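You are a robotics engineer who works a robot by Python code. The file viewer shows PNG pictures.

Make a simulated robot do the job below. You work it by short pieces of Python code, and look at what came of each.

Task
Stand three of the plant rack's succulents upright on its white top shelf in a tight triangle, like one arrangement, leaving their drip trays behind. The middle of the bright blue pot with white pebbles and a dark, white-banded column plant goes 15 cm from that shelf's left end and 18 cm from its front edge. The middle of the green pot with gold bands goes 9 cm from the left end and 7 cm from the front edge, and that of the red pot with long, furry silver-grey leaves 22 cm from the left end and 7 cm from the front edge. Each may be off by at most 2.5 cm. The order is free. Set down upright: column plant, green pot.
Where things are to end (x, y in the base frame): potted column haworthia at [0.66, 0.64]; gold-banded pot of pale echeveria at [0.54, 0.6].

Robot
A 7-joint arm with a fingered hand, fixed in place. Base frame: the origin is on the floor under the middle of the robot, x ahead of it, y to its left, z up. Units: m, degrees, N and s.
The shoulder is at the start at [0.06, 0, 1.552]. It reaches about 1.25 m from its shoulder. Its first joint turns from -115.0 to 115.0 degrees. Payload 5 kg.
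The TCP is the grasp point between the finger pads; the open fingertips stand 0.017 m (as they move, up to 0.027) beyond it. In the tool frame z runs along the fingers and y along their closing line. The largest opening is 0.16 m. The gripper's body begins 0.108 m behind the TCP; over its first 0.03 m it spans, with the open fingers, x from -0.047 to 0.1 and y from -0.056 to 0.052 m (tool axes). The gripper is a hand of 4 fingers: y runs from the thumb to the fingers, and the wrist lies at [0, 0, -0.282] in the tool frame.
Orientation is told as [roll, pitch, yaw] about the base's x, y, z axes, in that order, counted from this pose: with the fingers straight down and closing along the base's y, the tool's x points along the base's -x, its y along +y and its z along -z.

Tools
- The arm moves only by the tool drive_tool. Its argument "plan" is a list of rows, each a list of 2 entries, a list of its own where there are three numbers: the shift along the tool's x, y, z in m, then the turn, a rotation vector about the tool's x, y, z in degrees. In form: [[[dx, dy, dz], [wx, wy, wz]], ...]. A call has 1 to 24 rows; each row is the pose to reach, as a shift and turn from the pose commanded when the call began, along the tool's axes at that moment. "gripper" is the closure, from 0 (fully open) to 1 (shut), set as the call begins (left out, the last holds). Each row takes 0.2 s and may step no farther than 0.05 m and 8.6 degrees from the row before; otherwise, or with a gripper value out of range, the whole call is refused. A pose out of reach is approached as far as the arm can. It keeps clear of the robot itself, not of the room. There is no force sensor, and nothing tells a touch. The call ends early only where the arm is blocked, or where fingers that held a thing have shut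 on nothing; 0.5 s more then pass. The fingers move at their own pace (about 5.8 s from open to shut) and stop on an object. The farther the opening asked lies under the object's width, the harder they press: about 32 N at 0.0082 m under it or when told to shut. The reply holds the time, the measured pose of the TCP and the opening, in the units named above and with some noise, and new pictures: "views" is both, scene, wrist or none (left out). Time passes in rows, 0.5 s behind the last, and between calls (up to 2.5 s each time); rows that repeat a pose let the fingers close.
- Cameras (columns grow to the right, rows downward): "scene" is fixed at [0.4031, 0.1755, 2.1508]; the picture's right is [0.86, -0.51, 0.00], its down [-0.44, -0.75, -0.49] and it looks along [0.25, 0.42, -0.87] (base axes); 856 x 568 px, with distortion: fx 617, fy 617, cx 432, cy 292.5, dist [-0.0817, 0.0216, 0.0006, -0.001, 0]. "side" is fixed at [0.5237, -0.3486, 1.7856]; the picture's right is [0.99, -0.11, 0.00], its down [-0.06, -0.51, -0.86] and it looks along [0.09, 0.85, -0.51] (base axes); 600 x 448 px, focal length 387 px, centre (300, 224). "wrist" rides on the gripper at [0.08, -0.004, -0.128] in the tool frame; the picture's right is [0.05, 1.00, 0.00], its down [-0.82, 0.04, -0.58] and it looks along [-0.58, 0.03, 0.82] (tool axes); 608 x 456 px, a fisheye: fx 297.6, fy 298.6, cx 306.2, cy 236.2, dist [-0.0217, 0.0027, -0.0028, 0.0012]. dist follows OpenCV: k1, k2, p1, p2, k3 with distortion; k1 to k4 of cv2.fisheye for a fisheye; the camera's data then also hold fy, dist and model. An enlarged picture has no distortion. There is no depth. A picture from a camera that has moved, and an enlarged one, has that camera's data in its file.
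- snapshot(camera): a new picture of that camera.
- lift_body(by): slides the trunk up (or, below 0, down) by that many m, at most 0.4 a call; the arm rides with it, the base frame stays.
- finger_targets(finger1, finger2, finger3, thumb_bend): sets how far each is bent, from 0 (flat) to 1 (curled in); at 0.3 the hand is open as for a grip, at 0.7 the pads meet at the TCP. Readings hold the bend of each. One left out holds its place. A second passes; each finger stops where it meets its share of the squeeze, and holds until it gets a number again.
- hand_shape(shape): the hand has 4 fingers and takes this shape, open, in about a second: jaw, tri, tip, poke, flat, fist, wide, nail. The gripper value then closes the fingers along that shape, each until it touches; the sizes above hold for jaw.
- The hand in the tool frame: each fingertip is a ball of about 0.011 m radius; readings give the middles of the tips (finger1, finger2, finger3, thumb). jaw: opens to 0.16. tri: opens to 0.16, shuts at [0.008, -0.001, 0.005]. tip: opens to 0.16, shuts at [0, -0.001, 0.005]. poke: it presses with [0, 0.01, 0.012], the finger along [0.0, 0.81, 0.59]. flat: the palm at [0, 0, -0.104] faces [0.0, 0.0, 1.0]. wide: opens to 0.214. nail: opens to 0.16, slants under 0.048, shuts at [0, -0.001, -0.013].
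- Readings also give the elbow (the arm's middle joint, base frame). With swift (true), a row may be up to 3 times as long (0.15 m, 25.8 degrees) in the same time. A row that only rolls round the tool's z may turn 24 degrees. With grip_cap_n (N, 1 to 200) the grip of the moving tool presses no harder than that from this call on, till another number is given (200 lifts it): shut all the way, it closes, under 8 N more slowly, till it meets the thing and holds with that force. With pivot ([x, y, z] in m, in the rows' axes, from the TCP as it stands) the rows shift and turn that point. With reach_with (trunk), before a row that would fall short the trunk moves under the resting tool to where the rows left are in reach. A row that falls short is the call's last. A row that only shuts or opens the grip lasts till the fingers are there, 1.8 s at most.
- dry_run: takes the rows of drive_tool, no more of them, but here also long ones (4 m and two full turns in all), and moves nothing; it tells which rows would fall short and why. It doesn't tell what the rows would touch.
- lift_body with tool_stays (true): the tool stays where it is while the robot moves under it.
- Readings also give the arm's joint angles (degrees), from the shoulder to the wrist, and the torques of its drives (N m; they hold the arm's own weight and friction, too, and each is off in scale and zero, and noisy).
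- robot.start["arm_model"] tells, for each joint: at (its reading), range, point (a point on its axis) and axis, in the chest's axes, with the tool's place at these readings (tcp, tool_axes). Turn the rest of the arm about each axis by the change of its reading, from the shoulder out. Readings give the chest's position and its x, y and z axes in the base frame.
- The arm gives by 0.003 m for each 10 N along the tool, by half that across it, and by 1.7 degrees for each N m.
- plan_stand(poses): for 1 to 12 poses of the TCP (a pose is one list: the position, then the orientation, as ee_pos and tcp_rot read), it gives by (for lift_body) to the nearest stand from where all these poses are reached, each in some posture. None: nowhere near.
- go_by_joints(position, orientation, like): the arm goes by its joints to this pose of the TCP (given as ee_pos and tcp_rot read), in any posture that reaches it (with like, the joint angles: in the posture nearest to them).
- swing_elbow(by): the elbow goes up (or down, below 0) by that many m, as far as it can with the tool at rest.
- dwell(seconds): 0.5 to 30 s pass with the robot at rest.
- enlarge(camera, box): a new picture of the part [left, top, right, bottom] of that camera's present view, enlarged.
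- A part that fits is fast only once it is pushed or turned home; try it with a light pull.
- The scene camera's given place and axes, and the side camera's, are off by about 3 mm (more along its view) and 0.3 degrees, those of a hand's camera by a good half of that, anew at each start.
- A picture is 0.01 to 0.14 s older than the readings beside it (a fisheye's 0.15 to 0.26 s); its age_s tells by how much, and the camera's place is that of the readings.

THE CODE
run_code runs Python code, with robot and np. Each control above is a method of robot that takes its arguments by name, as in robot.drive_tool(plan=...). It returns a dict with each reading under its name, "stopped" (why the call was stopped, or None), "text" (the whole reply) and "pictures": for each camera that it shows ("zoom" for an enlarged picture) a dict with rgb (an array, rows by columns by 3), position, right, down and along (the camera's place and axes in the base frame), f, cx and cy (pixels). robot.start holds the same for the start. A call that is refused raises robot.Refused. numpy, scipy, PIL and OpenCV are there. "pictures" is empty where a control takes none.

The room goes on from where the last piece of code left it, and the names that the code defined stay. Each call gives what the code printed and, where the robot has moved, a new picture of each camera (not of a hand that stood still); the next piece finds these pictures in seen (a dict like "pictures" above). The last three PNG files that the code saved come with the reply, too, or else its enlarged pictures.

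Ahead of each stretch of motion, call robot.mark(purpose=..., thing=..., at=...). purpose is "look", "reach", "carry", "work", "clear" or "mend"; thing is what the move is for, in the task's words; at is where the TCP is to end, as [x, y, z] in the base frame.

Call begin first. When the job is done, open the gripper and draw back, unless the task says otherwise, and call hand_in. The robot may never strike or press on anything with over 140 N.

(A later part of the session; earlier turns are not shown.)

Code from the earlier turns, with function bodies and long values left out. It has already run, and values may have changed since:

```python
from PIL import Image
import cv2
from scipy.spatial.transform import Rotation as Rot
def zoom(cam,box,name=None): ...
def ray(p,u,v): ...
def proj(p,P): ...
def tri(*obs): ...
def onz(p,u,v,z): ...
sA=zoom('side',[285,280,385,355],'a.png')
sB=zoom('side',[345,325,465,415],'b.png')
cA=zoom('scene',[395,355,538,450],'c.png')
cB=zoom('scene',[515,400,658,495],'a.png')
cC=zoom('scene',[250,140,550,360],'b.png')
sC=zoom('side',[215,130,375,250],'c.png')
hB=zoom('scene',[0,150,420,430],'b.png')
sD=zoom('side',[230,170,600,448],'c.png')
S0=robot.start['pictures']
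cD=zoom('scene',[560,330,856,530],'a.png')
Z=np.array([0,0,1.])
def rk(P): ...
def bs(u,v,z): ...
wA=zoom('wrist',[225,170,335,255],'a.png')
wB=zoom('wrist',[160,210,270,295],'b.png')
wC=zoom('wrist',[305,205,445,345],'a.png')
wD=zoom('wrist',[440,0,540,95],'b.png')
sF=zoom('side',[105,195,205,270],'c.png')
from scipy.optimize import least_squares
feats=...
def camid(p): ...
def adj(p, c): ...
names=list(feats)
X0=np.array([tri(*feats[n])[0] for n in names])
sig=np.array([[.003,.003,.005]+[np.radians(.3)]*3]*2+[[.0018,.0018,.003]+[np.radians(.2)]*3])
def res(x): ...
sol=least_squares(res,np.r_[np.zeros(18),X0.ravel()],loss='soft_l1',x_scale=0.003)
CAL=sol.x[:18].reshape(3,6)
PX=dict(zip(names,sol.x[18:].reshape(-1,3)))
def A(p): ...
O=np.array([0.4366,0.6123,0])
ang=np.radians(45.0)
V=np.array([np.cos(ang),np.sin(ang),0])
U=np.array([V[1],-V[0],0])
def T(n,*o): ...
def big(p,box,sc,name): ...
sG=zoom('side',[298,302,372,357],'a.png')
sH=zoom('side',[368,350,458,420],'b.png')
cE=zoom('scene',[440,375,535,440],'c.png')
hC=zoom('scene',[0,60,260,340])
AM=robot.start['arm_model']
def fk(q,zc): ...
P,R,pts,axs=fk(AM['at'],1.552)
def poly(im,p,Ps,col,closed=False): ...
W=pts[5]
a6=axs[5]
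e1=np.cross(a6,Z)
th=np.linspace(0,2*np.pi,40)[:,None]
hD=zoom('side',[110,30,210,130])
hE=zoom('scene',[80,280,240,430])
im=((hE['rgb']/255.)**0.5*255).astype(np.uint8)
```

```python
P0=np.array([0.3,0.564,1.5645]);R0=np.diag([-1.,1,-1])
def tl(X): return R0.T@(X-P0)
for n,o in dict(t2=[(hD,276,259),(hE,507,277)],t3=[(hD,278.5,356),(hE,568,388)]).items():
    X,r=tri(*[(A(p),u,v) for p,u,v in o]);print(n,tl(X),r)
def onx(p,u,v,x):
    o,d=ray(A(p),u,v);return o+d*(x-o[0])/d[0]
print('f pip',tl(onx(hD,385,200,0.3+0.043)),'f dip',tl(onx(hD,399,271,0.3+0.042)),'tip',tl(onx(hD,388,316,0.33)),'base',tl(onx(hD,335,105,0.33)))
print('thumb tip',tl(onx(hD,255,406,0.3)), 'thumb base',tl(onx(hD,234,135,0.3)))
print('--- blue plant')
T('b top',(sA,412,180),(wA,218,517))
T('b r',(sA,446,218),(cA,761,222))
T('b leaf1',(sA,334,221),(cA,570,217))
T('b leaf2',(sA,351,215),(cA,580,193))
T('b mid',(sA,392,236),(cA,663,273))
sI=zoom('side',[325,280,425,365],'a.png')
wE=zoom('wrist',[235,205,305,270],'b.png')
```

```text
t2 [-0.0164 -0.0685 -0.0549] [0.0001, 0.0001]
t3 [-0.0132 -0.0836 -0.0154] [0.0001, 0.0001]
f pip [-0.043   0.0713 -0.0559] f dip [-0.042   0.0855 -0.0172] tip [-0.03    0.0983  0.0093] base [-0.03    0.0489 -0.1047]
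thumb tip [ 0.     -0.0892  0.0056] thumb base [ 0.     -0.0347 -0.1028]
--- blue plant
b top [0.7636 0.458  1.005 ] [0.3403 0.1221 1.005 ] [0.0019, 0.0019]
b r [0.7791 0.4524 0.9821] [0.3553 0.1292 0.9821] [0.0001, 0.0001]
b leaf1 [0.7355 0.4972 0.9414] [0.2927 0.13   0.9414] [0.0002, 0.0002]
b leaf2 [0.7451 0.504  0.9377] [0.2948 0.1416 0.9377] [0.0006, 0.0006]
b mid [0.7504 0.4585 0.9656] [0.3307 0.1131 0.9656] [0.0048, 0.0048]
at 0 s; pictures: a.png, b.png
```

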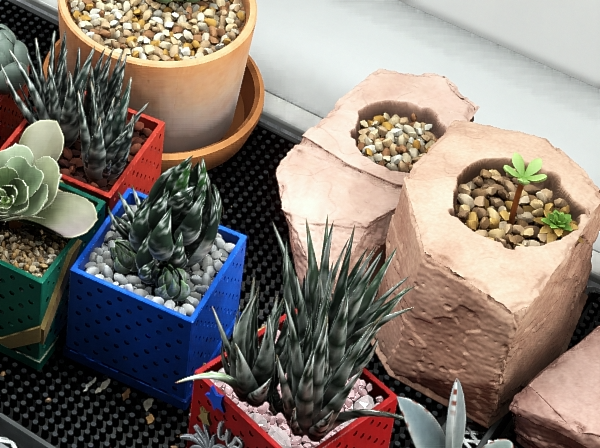

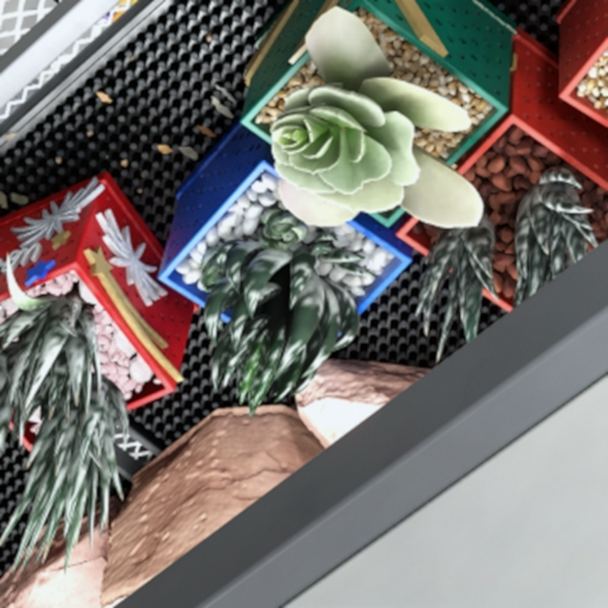

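```python
T('stone low FL top',(sI,283,213),(wE,297,403))
T('stone big bottom',(sI,375,345),(wE,215,410))
for uv in [(275,175),(283,213),(340,232),(300,140)]: print('stone',rk(onz(A(sI),*uv,0.90)))
T('r2 tip a',(sI,148,103),(wE,438,362))
T('r2 tip b',(sI,126,55),(wE,438,362))
T('r2 tip c',(sI,126,55),(wE,472,343))
T('r2 tip d',(sI,125,80),(wE,424,336))
T('r2 tip e',(sI,125,80),(wE,438,362))
T('r2 FR',(sI,108,197),(wE,396,233))
T('blue top',(sI,191,156),(wE,252,412))
T('blue top2',(sI,203,159),(wE,252,412))
T('usa BL',(cB,177,41),(wE,175,390))
T('usa tip1',(sB,108,40),(cB,160,102))
T('usa tip2',(sB,68,63),(cB,108,157))
T('usa tip3',(sB,128,0),(cB,182,32))
print('--green')
T('g leaf back',(sA,252,136),(cA,421,134),(wE,481,215))
T('g leaf right',(sA,309,245),(cA,561,298))
T('g leaf right f',(sG,277,187),(cE,400,328),(wE,280,195))
T('g leaf right t',(sG,313,152),(cE,443,252),(wE,322,226))
T('g leaf right b',(sG,283,122),(cE,392,194),(wE,353,217))
T('g leaf FL',(sG,50,163),(cE,68,408),(wE,331,8))
T('g leaf FL2',(sG,90,185),(cE,148,424),(wE,307,40))
T('g leaf BL',(sG,135,33),(cE,103,125),(wE,470,122))
T('g tray top FR',(sG,224,380),(cE,362,522))
T('g tray bot FR',(sG,224,393),(cE,361,533))
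T('b tray top FL',(sG,262,355),(cE,391,457))
T('b tray bot FL',(sG,261,368),(cE,392,468))
print('--red')
LV={}
LV['big']=T('r big leaf tip',(sB,154,303),(cB,375,513),(wB,252,231))
LV['bigR']=T('r big leaf right edge',(sB,215,310),(cB,447,482),(wB,256,268))
LV['bigL']=T('r big leaf left edge',(sB,195,259),(cB,390,415),(wB,288,252))
LV['bigB']=T('r big leaf base',(sB,272,273),(cB,497,375),(wB,296,306))
LV['left']=T('r left leaf tip',(sB,183,206),(cB,362,342),(wB,325,279))
LV['BL']=T('r BL leaf tip',(sB,243,151),(cB,434,240),(wB,362,342))
LV['back']=T('r back leaf tip',(sB,299,134),(cB,517,199))
LV['BR']=T('r BR leaf tip',(sB,348,193),(cB,607,258))
LV['right']=T('r right leaf tip',(sB,379,292),(cB,666,367))
LV['front']=T('r front leaf tip',(sB,312,306),(cB,602,461),(wB,221,331))
LV['a']=T('r2 tip a',(sB,460,246),(cB,759,260))
LV['b']=T('r2 tip b',(sB,441,308),(cB,752,360))
LV['c']=T('r2 tip c',(sB,413,207),(cB,683,203))
LV['d']=T('r2 tip d',(sB,385,203),(cB,640,226))
T('red FR',(sH,317,322),(cB,649,480))
T('red FL tray top',(sH,124,315),(wB,326,205))
T('red FR tray top',(sH,294,424),(cB,603,520))
for uv in [(141,240),(168,225),(395,232),(300,137),(175,178)]: print('rim',uv,rk(onz(A(sH),*uv,0.9285)))
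for uv in [(465,208),(620,250),(480,434),(649,480),(667,350),(444,375)]: print('rim c',uv,rk(onz(A(cB),*uv,0.9285)))
for uv in [(316,52),(548,168),(548,207)]: print('stone r',uv,rk(onz(A(sH),*uv,0.885)),rk(onz(A(sH),*uv,0.857)))
T('seed tray FL',(sC,470,244),(cC,743,497))
T('shelf2 rail',(sD,38,249),(S0['scene'],354,432))
```

```text
stone low FL top [0.8199 0.4694 0.94  ] [0.3721 0.17   0.94  ] [0.0058, 0.0058]
stone big bottom [0.8687 0.4239 0.8807] [0.4387 0.1723 0.8807] [0.0026, 0.0026]
stone [0.3353 0.2401 0.9   ]
stone [0.3551 0.2151 0.9   ]
stone [0.3891 0.2226 0.9   ]
stone [0.3319 0.2767 0.9   ]
r2 tip a [0.7568 0.5288 0.9811] [0.2854 0.1674 0.9811] [0.0004, 0.0004]
r2 tip b [0.7392 0.5315 1.0121] [0.2711 0.1568 1.0121] [0.0045, 0.0045]
r2 tip c [0.7411 0.5444 0.9994] [0.2634 0.1673 0.9994] [0.0063, 0.0063]
r2 tip d [0.7378 0.5256 0.9984] [0.2743 0.1516 0.9984] [0.0049, 0.0049]
r2 tip e [0.7426 0.5296 0.9994] [0.2749 0.1579 0.9994] [0.0006, 0.0006]
r2 FR [0.7318 0.5088 0.929 ] [0.2819 0.1356 0.929 ] [0.0002, 0.0002]
blue top [0.7647 0.4583 1.0059] [0.3409 0.1232 1.0059] [0.0012, 0.0012]
blue top2 [0.7703 0.4581 1.0016] [0.345  0.127  1.0016] [0.0006, 0.0006]
usa BL [0.8173 0.415  0.9289] [0.4087 0.1297 0.9289] [0.0001, 0.0001]
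usa tip1 [0.7835 0.3906 0.9795] [0.402  0.0885 0.9795] [0.0006, 0.0006]
usa tip2 [0.7604 0.3857 0.9695] [0.3892 0.0687 0.9695] [0.0007, 0.0007]
usa tip3 [0.7977 0.4037 0.9956] [0.4029 0.1079 0.9956] [0.0004, 0.0004]
--green
g leaf back [0.7014 0.5438 0.9599] [0.2357 0.1388 0.9599] [0.0009, 0.0011, 0.0002]
g leaf right [0.7159 0.4719 0.9514] [0.2968 0.0982 0.9514] [0.0014, 0.0014]
g leaf right f [0.7019 0.4642 0.9464] [0.2923 0.0829 0.9464] [0.0014, 0.0031, 0.0024]
g leaf right t [0.7189 0.4784 0.945 ] [0.2943 0.1049 0.945 ] [0.0013, 0.0034, 0.0023]
g leaf right b [0.7122 0.4928 0.9486] [0.2794 0.1104 0.9486] [0.0019, 0.0021, 0.0005]
g leaf FL [0.6224 0.4864 0.9443] [0.2204 0.0423 0.9443] [0.0005, 0.0012, 0.0008]
g leaf FL2 [0.6367 0.4758 0.9421] [0.238  0.045  0.9421] [0.0005, 0.0003, 0.0007]
g leaf BL [0.662  0.5388 0.9557] [0.2114 0.1074 0.9557] [0.0008, 0.0008, 0.0003]
g tray top FR [0.6834 0.4468 0.8663] [0.2915 0.0575 0.8663] [0.0002, 0.0002]
g tray bot FR [0.6833 0.4459 0.8603] [0.2921 0.0568 0.8603] [0.0001, 0.0001]
b tray top FL [0.699  0.457  0.8661] [0.2953 0.0757 0.8661] [0.0004, 0.0004]
b tray bot FL [0.6987 0.4557 0.8607] [0.2961 0.0746 0.8607] [0.0002, 0.0002]
--red
r big leaf tip [0.7729 0.2469 0.9489] [ 0.4962 -0.0206  0.9489] [0.0001, 0.0001, 0.0001]
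r big leaf right edge [0.8027 0.243  0.9457] [ 0.52   -0.0022  0.9457] [0.001, 0.0023, 0.0023]
r big leaf left edge [0.7965 0.2684 0.947 ] [0.4977 0.0113 0.947 ] [0.0047, 0.0017, 0.0057]
r big leaf base [0.8391 0.263  0.9414] [0.5316 0.0376 0.9414] [0.0006, 0.0011, 0.0007]
r left leaf tip [0.7996 0.2928 0.9611] [0.4826 0.0308 0.9611] [0.0003, 0.0007, 0.0005]
r BL leaf tip [0.8373 0.3114 0.9748] [0.4962 0.0706 0.9748] [0.0014, 0.005, 0.0049]
r back leaf tip [0.8592 0.301  0.9976] [0.5189 0.0787 0.9976] [0.0001, 0.0001]
r BR leaf tip [0.8764 0.2717 0.9864] [0.5518 0.0701 0.9864] [0.0004, 0.0004]
r right leaf tip [0.8828 0.2355 0.9565] [0.582  0.0491 0.9565] [0.0002, 0.0002]
r front leaf tip [0.841  0.2218 0.9695] [0.5621 0.0098 0.9695] [0.0012, 0.0008, 0.0004]
r2 tip a [0.9267 0.2468 0.9704] [0.605  0.0881 0.9704] [0.0001, 0.0001]
r2 tip b [0.909  0.2227 0.9574] [0.6095 0.0585 0.9574] [0.0004, 0.0004]
r2 tip c [0.9165 0.2751 0.967 ] [0.5778 0.1009 0.967 ] [0.0019, 0.0019]
r2 tip d [0.8996 0.2759 0.9705] [0.5652 0.0895 0.9705] [0.0001, 0.0001]
red FR [0.8643 0.2103 0.93  ] [0.5867 0.0182 0.93  ] [0.0001, 0.0001]
red FL tray top [0.8132 0.2663 0.8616] [0.5109 0.0216 0.8616] [0.0006, 0.0006]
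red FR tray top [0.8649 0.2096 0.867 ] [0.5877 0.0181 0.867 ] [0.0004, 0.0004]
rim (141, 240) [0.5171 0.0095 0.9285]
rim (168, 225) [0.5222 0.0224 0.9285]
rim (395, 232) [0.5936 0.0757 0.9285]
rim (300, 137) [0.545  0.094  0.9285]
rim (175, 178) [0.5142 0.0439 0.9285]
rim c (465, 208) [0.5156 0.0955 0.9285]
rim c (620, 250) [0.5694 0.0943 0.9285]
rim c (480, 434) [0.5303 0.0194 0.9285]
rim c (649, 480) [0.587  0.0186 0.9285]
rim c (667, 350) [0.5885 0.0638 0.9285]
rim c (444, 375) [0.516  0.0361 0.9285]
stone r (316, 52) [0.5211 0.177  0.885 ] [0.5143 0.2018 0.857 ]
stone r (548, 168) [0.6243 0.1816 0.885 ] [0.6207 0.2065 0.857 ]
stone r (548, 207) [0.6313 0.1626 0.885 ] [0.6279 0.1869 0.857 ]
seed tray FL [0.6976 0.4274 1.3886] [0.3153 0.0538 1.3886] [0.0003, 0.0003]
shelf2 rail [0.4581 0.5962 0.8404] [0.0266 0.0039 0.8404] [0.0013, 0.0013]
at 0 s; pictures: none, as the robot has not moved
```

```python
sJ=zoom('side',[355,295,429,350])
im=cv2.resize(sJ['rgb'],None,fx=2,fy=2,interpolation=cv2.INTER_CUBIC)
for uv,col in [((297,403),(255,0,0)),((325,447),(0,160,0)),((390,403),(0,0,255)),((325,360),(255,255,0)),((428,368),(0,255,255)),((215,410),(255,0,255))]:
    for z in np.arange(0.86,0.961,0.02):
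        P=onz(A(wE),*uv,z);q=proj(A(sJ),P)[0]*2
        cv2.circle(im,(int(q[0]),int(q[1])),4,col,-1);cv2.putText(im,'%.2f'%z,(int(q[0])+5,int(q[1])),0,0.45,col,1)
    print(uv,[rk(onz(A(wE),*uv,z)) for z in (0.86,0.90,0.94)])
Image.fromarray(im).save('a.png')
import os
for f in('b.png','c.png'): os.remove(f)
```

```text
(297, 403) [array([0.4196, 0.2018, 0.86  ]), array([0.3939, 0.1829, 0.9   ]), array([0.3681, 0.1641, 0.94  ])]
(325, 447) [array([0.429 , 0.2289, 0.86  ]), array([0.4027, 0.2088, 0.9   ]), array([0.3765, 0.1886, 0.94  ])]
(390, 403) [array([0.3875, 0.2309, 0.86  ]), array([0.3633, 0.2106, 0.9   ]), array([0.339 , 0.1904, 0.94  ])]
(325, 360) [array([0.3919, 0.1931, 0.86  ]), array([0.3674, 0.1746, 0.9   ]), array([0.343 , 0.1562, 0.94  ])]
(428, 368) [array([0.36  , 0.2282, 0.86  ]), array([0.3371, 0.2081, 0.9   ]), array([0.3142, 0.1879, 0.94  ])]
(215, 410) [array([0.451 , 0.1789, 0.86  ]), array([0.4238, 0.1612, 0.9   ]), array([0.3965, 0.1434, 0.94  ])]
at 0 s; pictures: a.png
```

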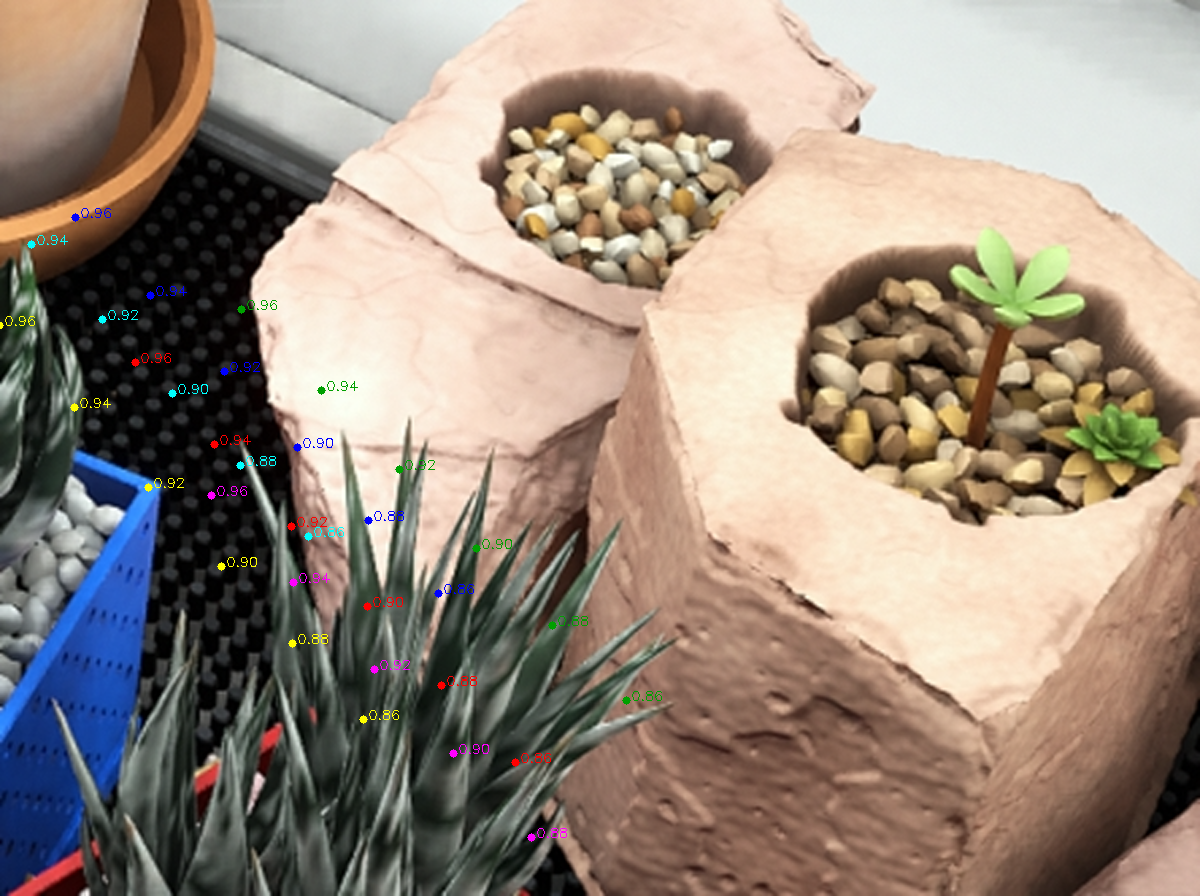

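```python
from scipy.spatial.transform import Slerp
from scipy.interpolate import PchipInterpolator, CubicSpline
def rz(a): return Rot.from_euler('z',a,degrees=True).as_matrix()
def rax(ax,a): return Rot.from_rotvec(np.array(ax,float)*np.radians(a)).as_matrix()
def Rrpy(rpy): return Rot.from_euler('xyz',rpy,degrees=True).as_matrix()@R0
def rpyR(R): return Rot.from_matrix(R@R0.T).as_euler('xyz',degrees=True)
def ori(pyaw,tilt,lean=0,spin=0):
    # pyaw: pot yaw in rack frame; tilt: fingers point into rack; lean: wrist to the right; spin 0: thumb in front, 90: thumb at right
    return rz(-45+pyaw)@rax([1,0,0],tilt)@rax([0,1,0],lean)@rz(spin)@R0
CMD=[P0.copy(),R0.copy()]
def rows(poses,base=None):
    p0,r0=base or CMD
    return [[(r0.T@(p-p0)).round(5).tolist(),np.degrees(Rot.from_matrix(r0.T@r).as_rotvec()).round(3).tolist()] for p,r in poses]
print(rk(O+ori(7.3,45)[:,2]))
print('rail bottom',rk(tri((A(sC),87,252),(A(cC),217,518))[0]))
pre=(bs(0.356,-0.11,1.565),ori(7.3,45,3))
r=robot.dry_run(plan=rows([pre]));print(r)
def ik(q,zc,p,R,it=30,qn=None):
    q=np.array(q,float)
    for _ in range(it):
        P,Rc,pts,axs=fk(q,zc)
        e=np.r_[p-P,Rot.from_matrix(R@Rc.T).as_rotvec()]
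        J=np.vstack([np.cross(axs,P-pts).T,axs.T])
        dq=J.T@np.linalg.solve(J@J.T+1e-5*np.eye(6),e)
        q+=np.degrees(dq)*min(1,0.3/max(1e-9,np.abs(dq).max()))
        if np.linalg.norm(e)<1e-5:break
    return q,np.linalg.norm(e)
def lin(a,b,n):
    sl=Slerp([0,1],Rot.from_matrix([a[1],b[1]]))
    return [(a[0]+(b[0]-a[0])*t,sl(t).as_matrix()) for t in np.linspace(0,1,n+1)[1:]]
def follow(q,zc,poses,every=3):
    for i,(p,R) in enumerate(poses):
        q,e=ik(q,zc,p,R)
        if i%every==every-1 or i==len(poses)-1:
            _,_,pts,axs=fk(q,zc);print(rk(p),q.round(0),'wrist',rk(pts[5]).round(3),'slope %.0f'%np.degrees(np.arcsin(-axs[4][2])),'%.4f'%e)
    return q
q=follow(AM['at'],1.552,lin(CMD,pre,12))
pre2=(pre[0]-0.4*Z,pre[1])
for zc in np.linspace(1.152,0.9,6): q=follow(q,zc,[pre2])
g=(bs(0.330,0.118,0.922),ori(7.3,0,3))
q=follow(q,0.9,lin(pre2,g,12))
```

```text
[-0.0898  0.7014 -0.7071]
rail bottom [0.0234 0.0021 1.3113]
{'stopped': None, 'text': 'every row is in reach\nfingertips at the last pose, as now bent (base frame): [[0.628, 0.354, 1.624], [0.652, 0.337, 1.623], [0.677, 0.319, 1.622], [0.572, 0.233, 1.497]]', 'every row is in reach': '', 'fingertips at the last pose, as now bent (base frame)': [[0.628, 0.354, 1.624], [0.652, 0.337, 1.623], [0.677, 0.319, 1.622], [0.572, 0.233, 1.497]], 'pictures': {}}
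[ 0.0422 -0.1256  1.5646] [-53.   8.   3. 113.   3.  48. -27.] wrist [ 0.066 -0.176  1.841] slope 31 0.0000
[ 0.1468 -0.1204  1.5648] [-44.   3.  -1. 121.  15.  36. -41.] wrist [ 0.186 -0.222  1.824] slope 34 0.0000
[ 0.2514 -0.1152  1.5649] [-34.   2.  -6. 126.  41.  28. -67.] wrist [ 0.296 -0.267  1.798] slope 38 0.0000
[ 0.356 -0.11   1.565] [-25.   5. -11. 128.  72.  31. -99.] wrist [ 0.396 -0.305  1.764] slope 43 0.0000
[ 0.356 -0.11   1.165] [-25.   5. -11. 128.  72.  31. -99.] wrist [ 0.396 -0.305  1.364] slope 43 0.0000
[ 0.356 -0.11   1.165] [-26.   2. -11. 124.  61.  33. -86.] wrist [ 0.396 -0.305  1.364] slope 36 0.0000
[ 0.356 -0.11   1.165] [-26.  -1. -11. 120.  52.  36. -76.] wrist [ 0.396 -0.305  1.364] slope 29 0.0000
[ 0.356 -0.11   1.165] [-26.  -3. -11. 116.  45.  40. -67.] wrist [ 0.396 -0.305  1.364] slope 23 0.0000
[ 0.356 -0.11   1.165] [-26.  -5. -11. 111.  40.  45. -60.] wrist [ 0.396 -0.305  1.364] slope 16 0.0000
[ 0.356 -0.11   1.165] [-26.  -6. -10. 106.  36.  49. -55.] wrist [ 0.396 -0.305  1.364] slope 10 0.0000
[ 0.3495 -0.053   1.1042] [-28.   4.  -7.  98.  26.  52. -44.] wrist [ 0.384 -0.206  1.338] slope 12 0.0000
[0.343  0.004  1.0435] [-31.  15.  -6.  88.  17.  59. -34.] wrist [ 0.371 -0.101  1.303] slope 14 0.0000
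[0.3365 0.061  0.9828] [-34.  28.  -7.  75.  11.  68. -28.] wrist [0.358 0.008 1.259] slope 13 0.0000
[0.33  0.118 0.922] [-36.  44.  -8.  55.   8.  82. -23.] wrist [0.345 0.12  1.203] slope 9 0.0000
at 0 s; pictures: scene, wrist, side
```

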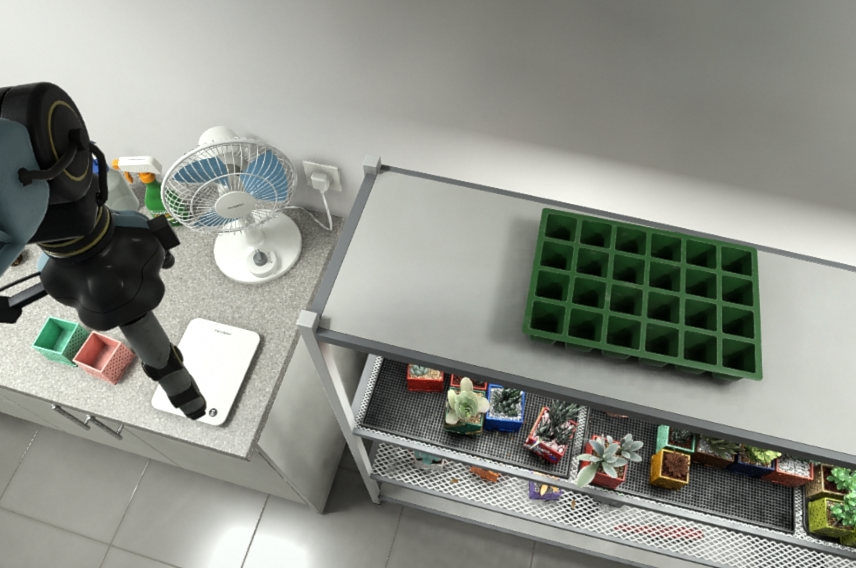

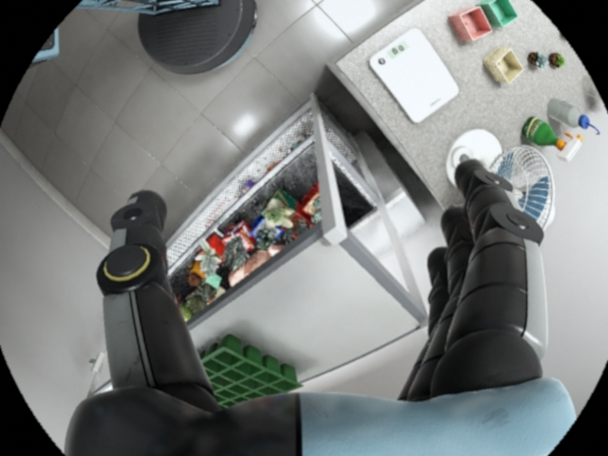

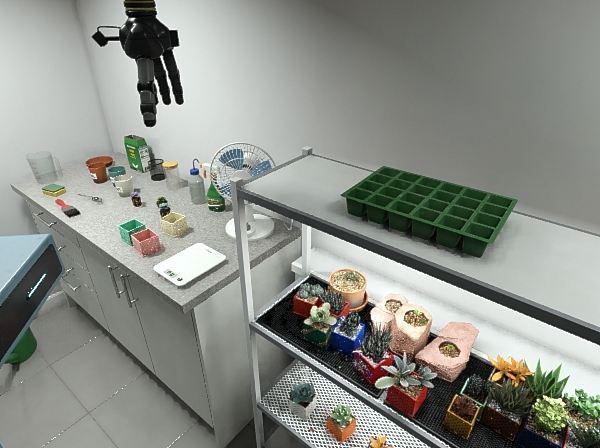

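```python
def dense(wps,n=400):
    # wps: list of (p,R,speed) ; smooth curve through them
    Ps=np.array([w[0] for w in wps]);Rb=wps[0][1]
    rv=np.array([Rot.from_matrix(w[1]@Rb.T).as_rotvec() for w in wps])
    d=np.r_[0,np.cumsum(np.linalg.norm(np.diff(Ps,axis=0),axis=1)+0.15*np.linalg.norm(np.diff(rv,axis=0),axis=1)+1e-6)]
    s=np.linspace(0,d[-1],n);B=np.stack([U,V,Z],1)
    p=PchipInterpolator(d,Ps@B)(s)@B.T;r=PchipInterpolator(d,rv@B)(s)@B.T
    sp=np.interp(s,d,[w[2] for w in wps])
    return p,Rot.from_rotvec(r)*Rot.from_matrix(Rb),sp
def timed(p,R,sp,acc=0.4,wmax=38):
    ds=np.maximum(np.linalg.norm(np.diff(p,axis=0),axis=1),np.degrees((R[1:]*R[:-1].inv()).magnitude())*0.23/wmax)+1e-9
    v=np.minimum(sp,0.23).copy();v[0]=v[-1]=0
    for i in range(1,len(v)): v[i]=min(v[i],np.sqrt(v[i-1]**2+2*acc*ds[i-1]))
    for i in range(len(v)-2,-1,-1): v[i]=min(v[i],np.sqrt(v[i+1]**2+2*acc*ds[i]))
    t=np.r_[0,np.cumsum(2*ds/(v[1:]+v[:-1]))]
    n=int(np.ceil(t[-1]/0.2));tt=np.linspace(0,t[-1],n+1)[1:];tt[-1]=t[-1]
    sl=Slerp(t,R)
    return [(np.array([np.interp(x,t,p[:,k]) for k in range(3)]),sl(x).as_matrix()) for x in tt]
def path(wps,start=None,**k):
    st=start or CMD
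    return timed(*dense([(st[0],st[1],wps[0][2])]+list(wps)),**k)
def rep(r):
    global LAST
    LAST=r
    print('stopped',r['stopped'],'t',r['time_s'],'pos',r['ee_pos'],rk(r['ee_pos']),'rot',r['tcp_rot'],'w',r['gripper_width'])
    print(' cmd',CMD[0],rpyR(CMD[1]).round(1),'q',r['joint angles'],'elbow',r['elbow'],'chest',r['chest position'])
    print(' bend',r['bend'],'tips',r['fingertips'],'tq',r['joint torques'])
def drive(poses,**k):
    assert len(poses)<=24,len(poses)
    r=robot.drive_tool(plan=rows(poses),**k)
    if r['stopped'] is None: CMD[0],CMD[1]=poses[-1][0].copy(),poses[-1][1].copy()
    else:
        print(r['text']);CMD[0],CMD[1]=np.array(r['ee_pos']),Rrpy(r['tcp_rot'])
    rep(r);return r
def body(by,stay=False):
    r=robot.lift_body(by=by,tool_stays=True) if stay else robot.lift_body(by=by)
    if not stay: CMD[0]=CMD[0]+by*Z
    if r['stopped']: print(r['text'])
    rep(r);return r
BLUE='bright blue pot with the column plant'
bc=(PX['bFR']+PX['bBL'])/2;print(bc,rk(bc))
ps=path([(pre[0],pre[1],0.23)]);print(len(ps))
robot.mark(purpose='reach',thing=BLUE,at=[float(bc[0]),float(bc[1]),0.922])
r=drive(ps,gripper=0.34)
if r['stopped'] is None and np.linalg.norm(np.array(r['ee_pos'])-CMD[0])<0.01:
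    r=body(-0.4)
```

```text
[0.7524 0.4636 0.9282] [0.3284 0.1182 0.9282]
12
stopped None t 2.9 pos [0.6095, 0.2844, 1.5663] [ 0.3541 -0.1096  1.5663] rot [45.0, 2.3, -35.4] w 0.1038
 cmd [0.6105 0.2828 1.565 ] [ 45.    2.1 -35.6] q [-22.6, 5.1, -8.1, 127.5, 71.7, 30.7, -97.9] elbow [0.1454, 0.0267, 2.044] chest [-0.0001, 0.0012, 1.5516]
 bend [0.44, 0.44, 0.44, 0.44] tips [[0.0303, 0.0634, 0.0075], [0.0005, 0.0622, 0.0067], [-0.0305, 0.0629, 0.007], [-0.0003, -0.0646, 0.004]] tq [-1.2, -19.51, -2.85, -13.79, 0.65, 0.52, -0.16]
stopped None t 8.2 pos [0.6114, 0.2834, 1.1676] [ 0.3562 -0.109   1.1676] rot [45.0, 2.2, -35.4] w 0.1038
 cmd [0.6105 0.2828 1.165 ] [ 45.    2.1 -35.6] q [-24.7, 5.1, -10.3, 127.4, 71.6, 30.9, -97.8] elbow [0.1433, 0.03, 1.6433] chest [0.0005, 0.0005, 1.1519]
 bend [0.44, 0.44, 0.44, 0.44] tips [[0.0303, 0.0634, 0.0075], [0.0005, 0.0622, 0.0067], [-0.0305, 0.0629, 0.007], [-0.0003, -0.0646, 0.004]] tq [-0.69, -18.46, -3.28, -13.67, 0.63, 0.49, -0.11]
at 8 s; pictures: scene, wrist, side
```

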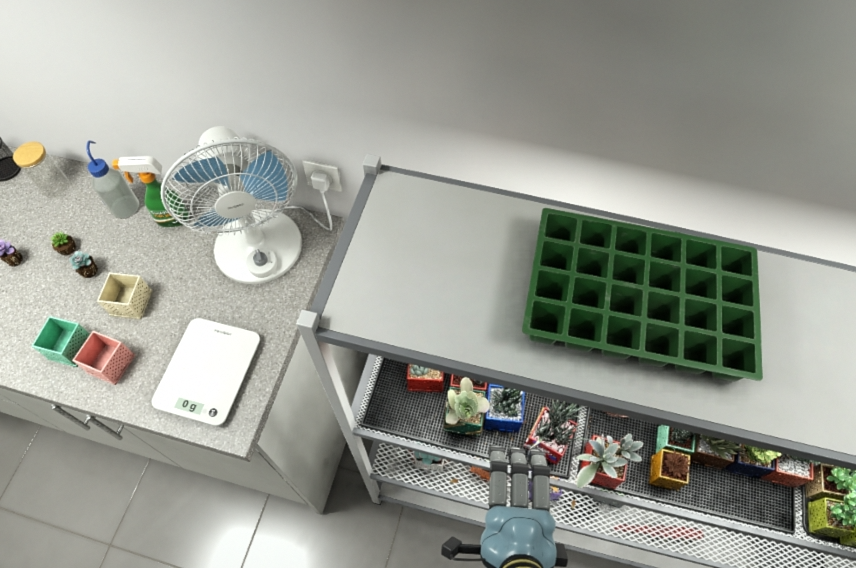

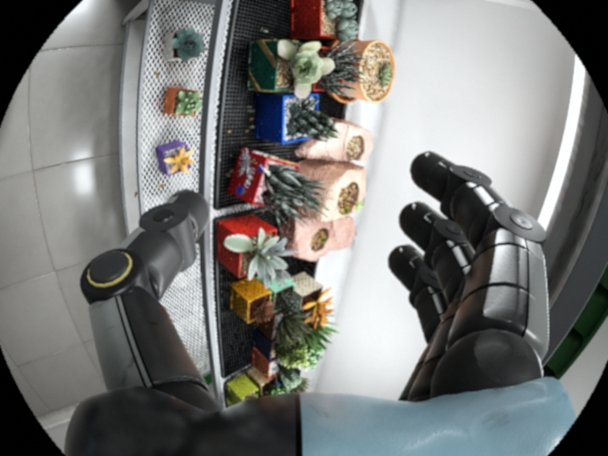

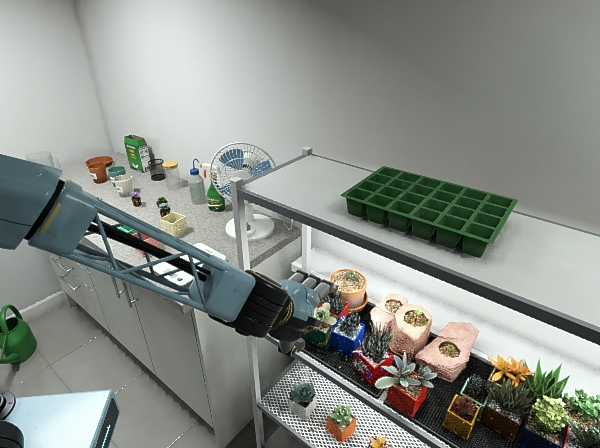

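```python
w1=seen['wrist']
wF=zoom('wrist',[235,25,395,185],'a.png')
wG=zoom('wrist',[205,190,315,300],'b.png')
wH=zoom('wrist',[510,70,608,230],'c.png')
print(rk(w1['position']))
def onv(p,u,v,vv):
    o,d=ray(A(p),u,v);return o+d*(vv-(o-O)@V)/(d@V)
for uv in [(565,120),(578,120),(585,120),(553,180),(564,180)]:
    print(uv,[rk(onv(w1,*uv,vv)).round(3) for vv in (0.08,0.12,0.167,0.25,0.33)])
for n in ['bFL','bFR','gFR','uFL']: print(n,proj(A(wF),PX[n]))
```

```text
[ 0.293  -0.2151  1.2586]
(565, 120) [array([0.247, 0.08 , 1.282]), array([0.241, 0.12 , 1.285]), array([0.234, 0.167, 1.288]), array([0.222, 0.25 , 1.294]), array([0.209, 0.33 , 1.3  ])]
(578, 120) [array([0.242, 0.08 , 1.294]), array([0.235, 0.12 , 1.299]), array([0.228, 0.167, 1.305]), array([0.214, 0.25 , 1.314]), array([0.2  , 0.33 , 1.323])]
(585, 120) [array([0.239, 0.08 , 1.301]), array([0.232, 0.12 , 1.307]), array([0.224, 0.167, 1.314]), array([0.209, 0.25 , 1.325]), array([0.195, 0.33 , 1.336])]
(553, 180) [array([0.304, 0.08 , 1.284]), array([0.306, 0.12 , 1.288]), array([0.308, 0.167, 1.292]), array([0.311, 0.25 , 1.298]), array([0.314, 0.33 , 1.305])]
(564, 180) [array([0.3  , 0.08 , 1.295]), array([0.301, 0.12 , 1.3  ]), array([0.302, 0.167, 1.305]), array([0.304, 0.25 , 1.315]), array([0.306, 0.33 , 1.325])]
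bFL [[201.3878 330.371 ]]
bFR [[200.6164 489.8721]]
gFR [[172.1281 311.2324]]
uFL [[156.0497 527.6402]]
at 8 s; pictures: a.png, b.png, c.png
```

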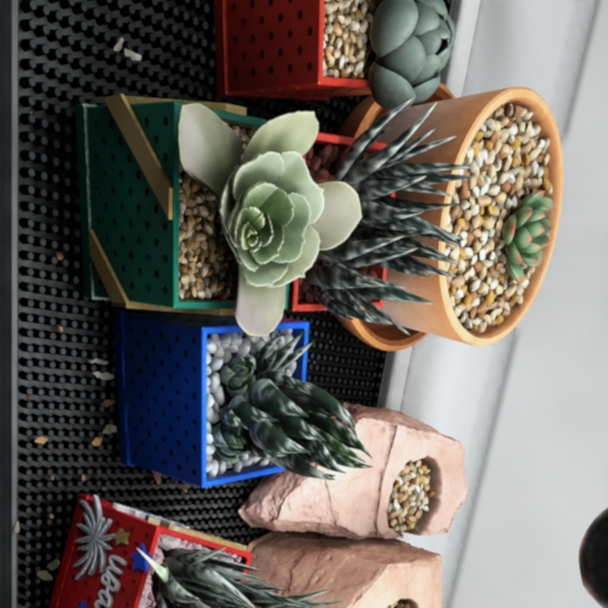

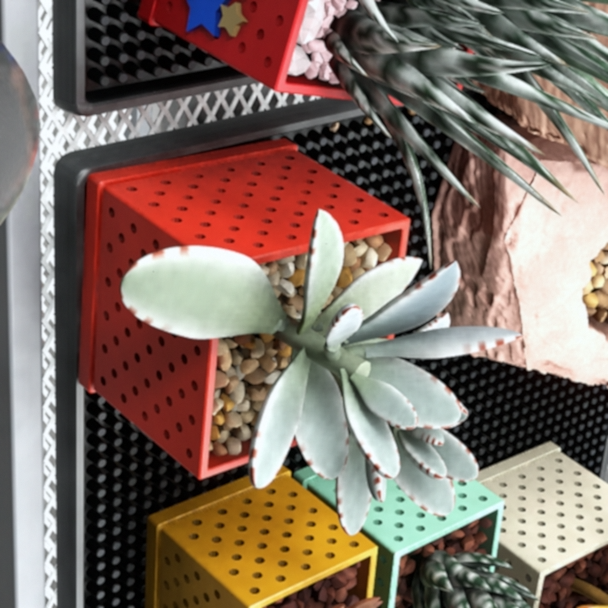

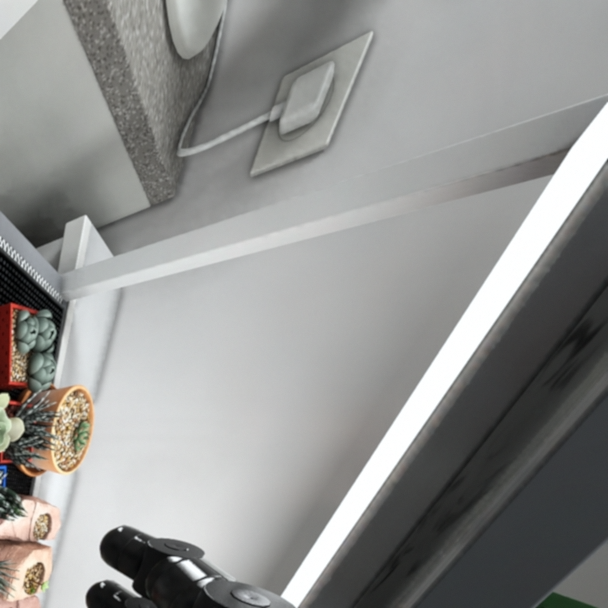

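```python
Pm,Rm=np.array(LAST['ee_pos']),Rrpy(LAST['tcp_rot'])
def ontoolx(p,u,v,x,Pm,Rm):
    o,d=ray(A(p),u,v);o=Rm.T@(o-Pm);d=Rm.T@d;return o+d*(x-o[0])/d[0]
for n,uv,x in [('tPIP',(110,268),.0164),('tDIP',(164,218),.013),('fPIP',(521,222),.043),('fDIP',(474,174),.042)]:
    print(n,ontoolx(w1,*uv,x,Pm,Rm))
for n,uv,x in [('tPIP',(127,261),.0164),('tDIP',(127,215),.013),('fPIP',(517,221),.043),('fDIP',(494,179),.042)]:
    print('open',n,ontoolx(S0['wrist'],*uv,x,P0,R0))
# refine this wrist view on known corners
def refine(p,obs):
    p=A(p)
    def f(c): return np.r_[c/[.002,.002,.002,.004,.004,.004],np.concatenate([proj(adj(p,c),P)[0]-uv for P,uv in obs])]
    s=least_squares(f,np.zeros(6),x_scale=0.002);print('refine',s.x,np.abs(s.fun[6:]).max());return s.x
cF=refine(wF,[(PX['bFL'],(201,326)),(PX['bFR'],(201,488)),(PX['gFR'],(172,308)),(PX['bBL'],(309,321))])
wF2=adj(A(wF),cF)
a7=np.radians(7.3);Sb=U*np.cos(a7)+V*np.sin(a7);Tb=-U*np.sin(a7)+V*np.cos(a7)
def st(P): P=np.array(P);return np.array([(P-bc)@Sb,(P-bc)@Tb,P[...,2]]).T
def bst(s,t,z): return np.array([bc[0],bc[1],0])+s*Sb+t*Tb+z*Z
def T2(n,*o):
    X,r=tri(*[(p if p is wF2 else A(p),u,v) for p,u,v in o]);print(n,st(X),r);return X
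T2('r2 tip a',(sI,148,103),(wE,438,362),(wF2,411,337))
T2('r2 tip e',(sI,125,80),(wE,424,336),(wF2,432,302))
T2('blue top',(sI,191,156),(wE,252,412),(wF2,372,460))
T2('g leaf',(sG,311,164),(cE,441,270),(wF2,257,336))
T2('usa tipFL',(sB,34,137),(cB,91,284),(wF2,135,546))
T2('usa FL',(sB,52,127),(cB,85,220),(wF2,159,524))
T2('usa orn',(cB,68,239),(wE,85,248))
T2('usa orn2',(cB,55,261),(wE,104,186),(sB,38,187))
T2('usa orn3',(cB,165,42),(wE,183,379))
T2('stone',(wE,325,360),(wF2,239,512))
T2('g band',(sG,226,348),(cE,374,503),(wF2,113,308))
T2('g band2',(sG,288,194),(wF2,235,315))
print(st(PX['gFR']),st(PX['bFL']),st(PX['bFR']),st(PX['bBL']))
```

```text
tPIP [ 0.0164 -0.0759 -0.06  ]
tDIP [ 0.013  -0.069  -0.0188]
fPIP [ 0.043   0.0747 -0.0579]
fDIP [ 0.042   0.0771 -0.0146]
open tPIP [ 0.0164 -0.067  -0.0572]
open tDIP [ 0.013  -0.0889 -0.02  ]
open fPIP [ 0.043   0.0688 -0.0607]
open fDIP [ 0.042   0.0836 -0.0222]
refine [ 0.0002 -0.0001  0.0019 -0.0016 -0.0013 -0.0002] 1.081073841656007
r2 tip a [-0.036   0.0542  0.982 ] [0.001, 0.0006, 0.0013]
r2 tip e [-0.0507  0.0399  1.0006] [0.0049, 0.0054, 0.0027]
blue top [0.0133 0.0033 1.0061] [0.0014, 0.0011, 0.0005]
g leaf [-0.034  -0.0161  0.9458] [0.0019, 0.0009, 0.0011]
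usa tipFL [ 0.0529 -0.0942  0.9463] [0.0005, 0.0004, 0.0003]
usa FL [ 0.0522 -0.0663  0.9277] [0.0007, 0.0008, 0.0012]
usa orn [ 0.0474 -0.0701  0.9232] [0.003, 0.003]
usa orn2 [ 0.0484 -0.0675  0.876 ] [0.0001, 0.0001, 0.0]
usa orn3 [0.0775 0.0021 0.924 ] [0.0001, 0.0001]
stone [0.0899 0.0761 0.8371] [0.002, 0.002]
g band [-0.0425 -0.057   0.8861] [0.0009, 0.0007, 0.0008]
g band2 [-0.0416 -0.0152  0.9278] [0.0001, 0.0001]
[-0.0455 -0.0549  0.9283] [-0.0371 -0.0372  0.9284] [ 0.0376 -0.0372  0.9283] [-0.0376  0.0372  0.928 ]
at 8 s; pictures: none, as the robot has not moved
```

```python
def hand_caps(w):
    # capsules (a,b,r) in tool frame for opening w
    f=lambda a,b,c: np.interp(w,[0.075,0.104,0.16],[a,b,c])
    caps=[]
    for x in(.03,0,-.03):
        J=[np.array(k) for k in([x,.043,-.104],[x,f(.072,.0747,.0695),-.058],[x,f(.067,.077,.084),-.016],[x,w/2+.0105,.007])]
        caps+=[(J[0],J[1],.0135),(J[1],J[2],.013),(J[2],J[3],.0115)]
    J=[np.array(k) for k in([0,-.038,-.104],[0,-f(.073,.076,.068),-.058],[0,-f(.057,.069,.086),-.018],[0,-w/2-.0125,.004])]
    caps+=[(J[0],J[1],.016),(J[1],J[2],.014),(J[2],J[3],.012)]
    for y in(-.028,0,.026): caps.append((np.array([-.027,y,-.133]),np.array([.022,y,-.133]),.029))
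    caps.append((np.array([.05,0,-.133]),np.array([.088,0,-.133]),.02))
    caps.append((np.array([0,0,-.17]),np.array([0,0,-.282]),.045))
    return caps
def capd(caps,p,R,Q):
    Q=(Q-p)@R;best=np.full(len(Q),9.)
    for a,b,r in caps:
        t=np.clip((Q-a)@(b-a)/((b-a)@(b-a)),0,1);best=np.minimum(best,np.linalg.norm(Q-a-t[:,None]*(b-a),axis=1)-r)
    return best
def seg(a,b,n=12): return np.linspace(a,b,n)
def boxpts(c,yaw,h=0.0375,z0=0.86,z1=0.928,n=16):
    a=np.radians(yaw);e1=U*np.cos(a)+V*np.sin(a);e2=np.cross(Z,e1);c=np.array([c[0],c[1],0]);out=[]
    for z in np.linspace(z0,z1,9):
        for k in np.linspace(-h,h,n):
            out+=[c+e1*k+e2*h+z*Z,c+e1*k-e2*h+z*Z,c+e2*k+e1*h+z*Z,c+e2*k-e1*h+z*Z]
    return np.array(out)
gc=(PX['gFR']+PX['gBL'])/2
th=np.linspace(0,2*np.pi,24)
OB=dict(
 green=np.vstack([boxpts(gc,6.3),seg(bst(-.0422,-.057,.886),bst(-.0418,-.015,.928))]),
 gleaf=np.array([bst(-.054+.02*np.cos(a),-.016+.015*np.sin(a),z) for a in th for z in(.944,.95)]),
 r2=boxpts(bs(.2405,.169,0),6.3),
 r2leaf=np.vstack([seg(bst(-.036,.054,.982),bst(-.052,.045,.955)),seg(bst(-.048,.04,1.0),bst(-.055,.04,.94))]),
 usa=np.vstack([boxpts(bs(.4347,.0847,0),-15.5),seg(bst(.0474,-.07,.923),bst(.0775,.002,.924)),seg(bst(.0474,-.07,.923),bst(.0484,-.0675,.876))]),
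 usaleaf=np.vstack([seg(bst(.0529,-.094,.9463),bs(.407,.06,.945)),seg(bs(.3892,.0687,.9695),bs(.40,.07,.94)),seg(bs(.402,.0885,.98),bs(.405,.08,.94)),seg(bs(.4029,.108,.9956),bs(.42,.1,.94))]),
 stone=np.vstack([seg(bs(.385,.19,.865),bs(.36,.21,.905)),seg(bs(.36,.21,.905),bs(.33,.225,.915))]),
 terra=np.array([bs(.238+.06*np.cos(a),.27+.06*np.sin(a),z) for a in th for z in(.92,.94,.96,.975)]),
 rail=np.vstack([seg(bs(0,v,1.311),bs(.9,v,1.311),150) for v in(0,.024)]),
 light=np.vstack([seg(bs(0,v,1.285),bs(.9,v,1.285),150) for v in(.13,.16)]),
)
OBb=dict(blue=boxpts(bc,7.3),bplant=np.array([bst(s+r*np.cos(a),t+r*np.sin(a),z) for a in th for s,t,r,z in[(.013,.003,.012,1.006),(.011,.004,.022,.985),(.008,.004,.025,.965),(.003,0,.03,.94)]]))
def clr(poses,w,obs):
    caps=hand_caps(w);return {k:round(float(min(capd(caps,p,R,Q).min() for p,R in poses)),4) for k,Q in obs.items()}
def fine(wps,start=None,n=120):
    s0=start or CMD
    p,R,sp=dense([(s0[0],s0[1],1)]+list(wps),n);return list(zip(p,R.as_matrix()))
inB=[(bst(.009,-.045,1.005),ori(7.3,40,3),.15),(bst(.010,-.004,.982),ori(7.3,27,3),.1),(bst(.009,0,.953),ori(7.3,10,3),.08),(bst(.003,0,.917),ori(7.3,0,3),.05)]
F=fine(inB);print(clr(F,.104,{**OB,**OBb}),len(path(inB)))
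def armclr(q,zc,poses):
    m=9
    for p,R in poses:
        q,e=ik(q,zc,p,R);_,_,pts,axs=fk(q,zc)
        m=min(m,capd([(pts[4],pts[5],.047)],np.zeros(3),np.eye(3),np.vstack([OB['rail'],OB['light']])).min())
    return round(m,4),q.round(0),e
q=np.array(LAST['joint angles'])
for zc in np.linspace(1.152,0.872,8): q,_=ik(q,zc,*CMD)
print(armclr(q,0.872,F)); qg=armclr(q,0.872,F)[1]
G=inB[-1]
def held(s,t,dz,yaw=0):
    c0=bst(0,0,0);return (bst(s,t,dz)+rz(yaw)@(G[0]-c0),rz(yaw)@G[1])
def potclr(poses,G,c,yaw,obs):
    out={}
    for k,Q in obs.items():
        m=9
        for p,R in poses:
            L=(((Q-p)@R)@G[1].T+G[0]-np.array([c[0],c[1],.8955]))@rz(-45+yaw)
            d=np.abs(L)-[.0375,.0375,.0325];m=min(m,(np.linalg.norm(np.maximum(d,0),axis=1)+np.minimum(d.max(1),0)).min())
        out[k]=round(float(m),4)
    return out
for yaw in (0,-4):
  outB=[(*held(0,0,.009),.04),(*held(.008,-.004,.02),.04),(*held(.0075,-.03,.03,0),.05),(*held(.006,-.065,.03,yaw),.05),(*held(.001,-.11,.032,yaw),.06),(*held(-.012,-.16,.04,-5),.1),(*held(-.04,-.24,.07,-7.3),.2)]
  F=fine(outB,G);print(clr(F,.075,OB));print(potclr(F,G,bc,7.3,OB));print(armclr(qg,.872,F))
```

```text
{'green': 0.034, 'gleaf': 0.0469, 'r2': 0.0044, 'r2leaf': 0.005, 'usa': 0.0292, 'usaleaf': 0.0323, 'stone': 0.0132, 'terra': 0.0245, 'rail': 0.0303, 'light': 0.029, 'blue': 0.0135, 'bplant': 0.014} 24
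(np.float64(0.0203), array([-40.,  44., -15.,  52.,  13.,  86., -25.]), np.float64(4.410624638880714e-09))
{'green': 0.0132, 'gleaf': 0.0009, 'r2': 0.0047, 'r2leaf': 0.0042, 'usa': 0.0112, 'usaleaf': 0.0075, 'stone': 0.0212, 'terra': 0.029, 'rail': 0.0338, 'light': 0.019}
{'green': 0.0043, 'gleaf': 0.0012, 'r2': 0.0062, 'r2leaf': 0.0179, 'usa': 0.0025, 'usaleaf': 0.0088, 'stone': 0.0383, 'terra': 0.0693, 'rail': 0.325, 'light': 0.327}
(np.float64(0.0172), array([-44.,  12., -19.,  94.,   7.,  75., -21.]), np.float64(7.349108985376748e-06))
{'green': 0.0159, 'gleaf': 0.0045, 'r2': 0.0047, 'r2leaf': 0.0042, 'usa': 0.0083, 'usaleaf': 0.003, 'stone': 0.0212, 'terra': 0.029, 'rail': 0.0339, 'light': 0.0191}
{'green': 0.0043, 'gleaf': 0.0012, 'r2': 0.0062, 'r2leaf': 0.0179, 'usa': 0.0025, 'usaleaf': 0.0107, 'stone': 0.0383, 'terra': 0.0693, 'rail': 0.325, 'light': 0.327}
(np.float64(0.0174), array([-44.,  12., -19.,  94.,   7.,  75., -21.]), np.float64(6.315868404528714e-06))
at 8 s; pictures: none, as the robot has not moved
```

```python
robot.mark(purpose='reach',thing=BLUE,at=[float(x) for x in G[0]])
r=body(-0.28,True)
ok=r['stopped'] is None and np.linalg.norm(np.array(r['ee_pos'])-CMD[0])<0.006
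m=armclr(r['joint angles'],r['chest position'][2],fine(inB));print(ok,m)
print(robot.dry_run(plan=rows(path(inB)))['text'])
print([(G[0]+G[1]@np.array(t)).round(4) for t in r['fingertips']])
```

```text
stopped None t 12.7 pos [0.6111, 0.2838, 1.1675] [ 0.3557 -0.1089  1.1675] rot [45.0, 2.2, -35.4] w 0.1038
 cmd [0.6105 0.2828 1.165 ] [ 45.    2.1 -35.6] q [-25.2, -5.8, -9.3, 102.0, 34.7, 52.3, -51.8] elbow [0.0572, -0.0119, 1.3737] chest [0.0008, 0.0007, 0.8718]
 bend [0.44, 0.44, 0.44, 0.44] tips [[0.0303, 0.0634, 0.0075], [0.0005, 0.0622, 0.0067], [-0.0305, 0.0629, 0.007], [-0.0003, -0.0646, 0.004]] tq [-1.06, -14.87, -3.14, -16.57, 0.85, -0.77, -0.15]
True (np.float64(0.0203), array([-40.,  44., -15.,  52.,  13.,  86., -25.]), np.float64(4.413826865985963e-09))
every row is in reach
fingertips at the last pose, as now bent (base frame): [[0.769, 0.531, 0.913], [0.793, 0.513, 0.912], [0.816, 0.495, 0.91], [0.715, 0.412, 0.914]]
[array([0.7693, 0.5307, 0.9111]), array([0.7921, 0.5115, 0.9103]), array([0.817 , 0.4932, 0.9084]), array([0.7153, 0.4106, 0.913 ])]
at 13 s; pictures: scene, wrist, side
```

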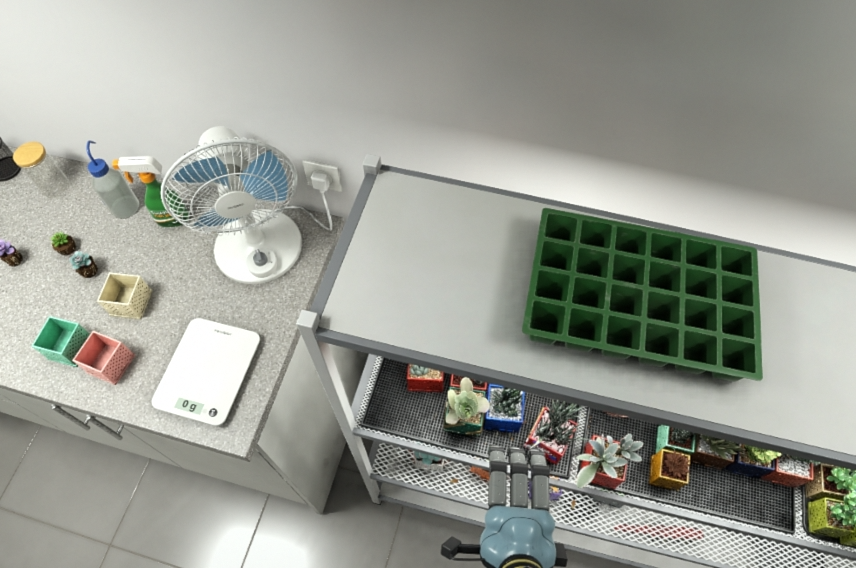

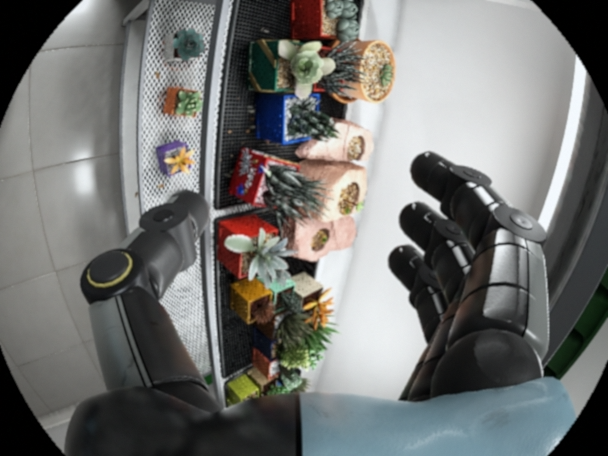

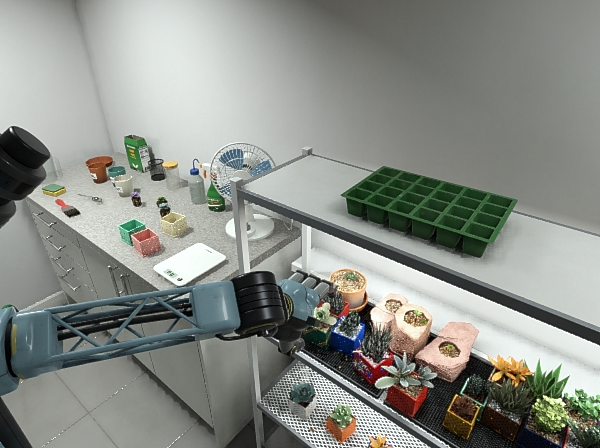

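```python
CMD[0]=np.array([0.6109,0.2834,1.1665])
r=drive(path(inB))
z=zoom('side',[275,250,435,370],'a.png')
z=zoom('wrist',[150,80,500,340],'b.png')
os.remove('c.png')
```

```text
stopped None t 18.1 pos [0.7538, 0.4631, 0.9177] [0.3298 0.1188 0.9177] rot [0.0, 3.1, -37.8] w 0.1038
 cmd [0.7548 0.4618 0.917 ] [ -0.    3.  -37.7] q [-26.5, 44.2, 13.5, 52.4, -6.3, 85.0, -15.3] elbow [0.3919, 0.1772, 1.2004] chest [0.0009, 0.0007, 0.8713]
 bend [0.44, 0.44, 0.44, 0.44] tips [[0.0303, 0.0634, 0.0075], [0.0005, 0.0622, 0.0067], [-0.0305, 0.0629, 0.007], [-0.0003, -0.0646, 0.004]] tq [-0.7, -43.35, -0.56, -15.24, 0.01, 0.21, -0.13]
at 18 s; pictures: scene, wrist, side, a.png, b.png
```

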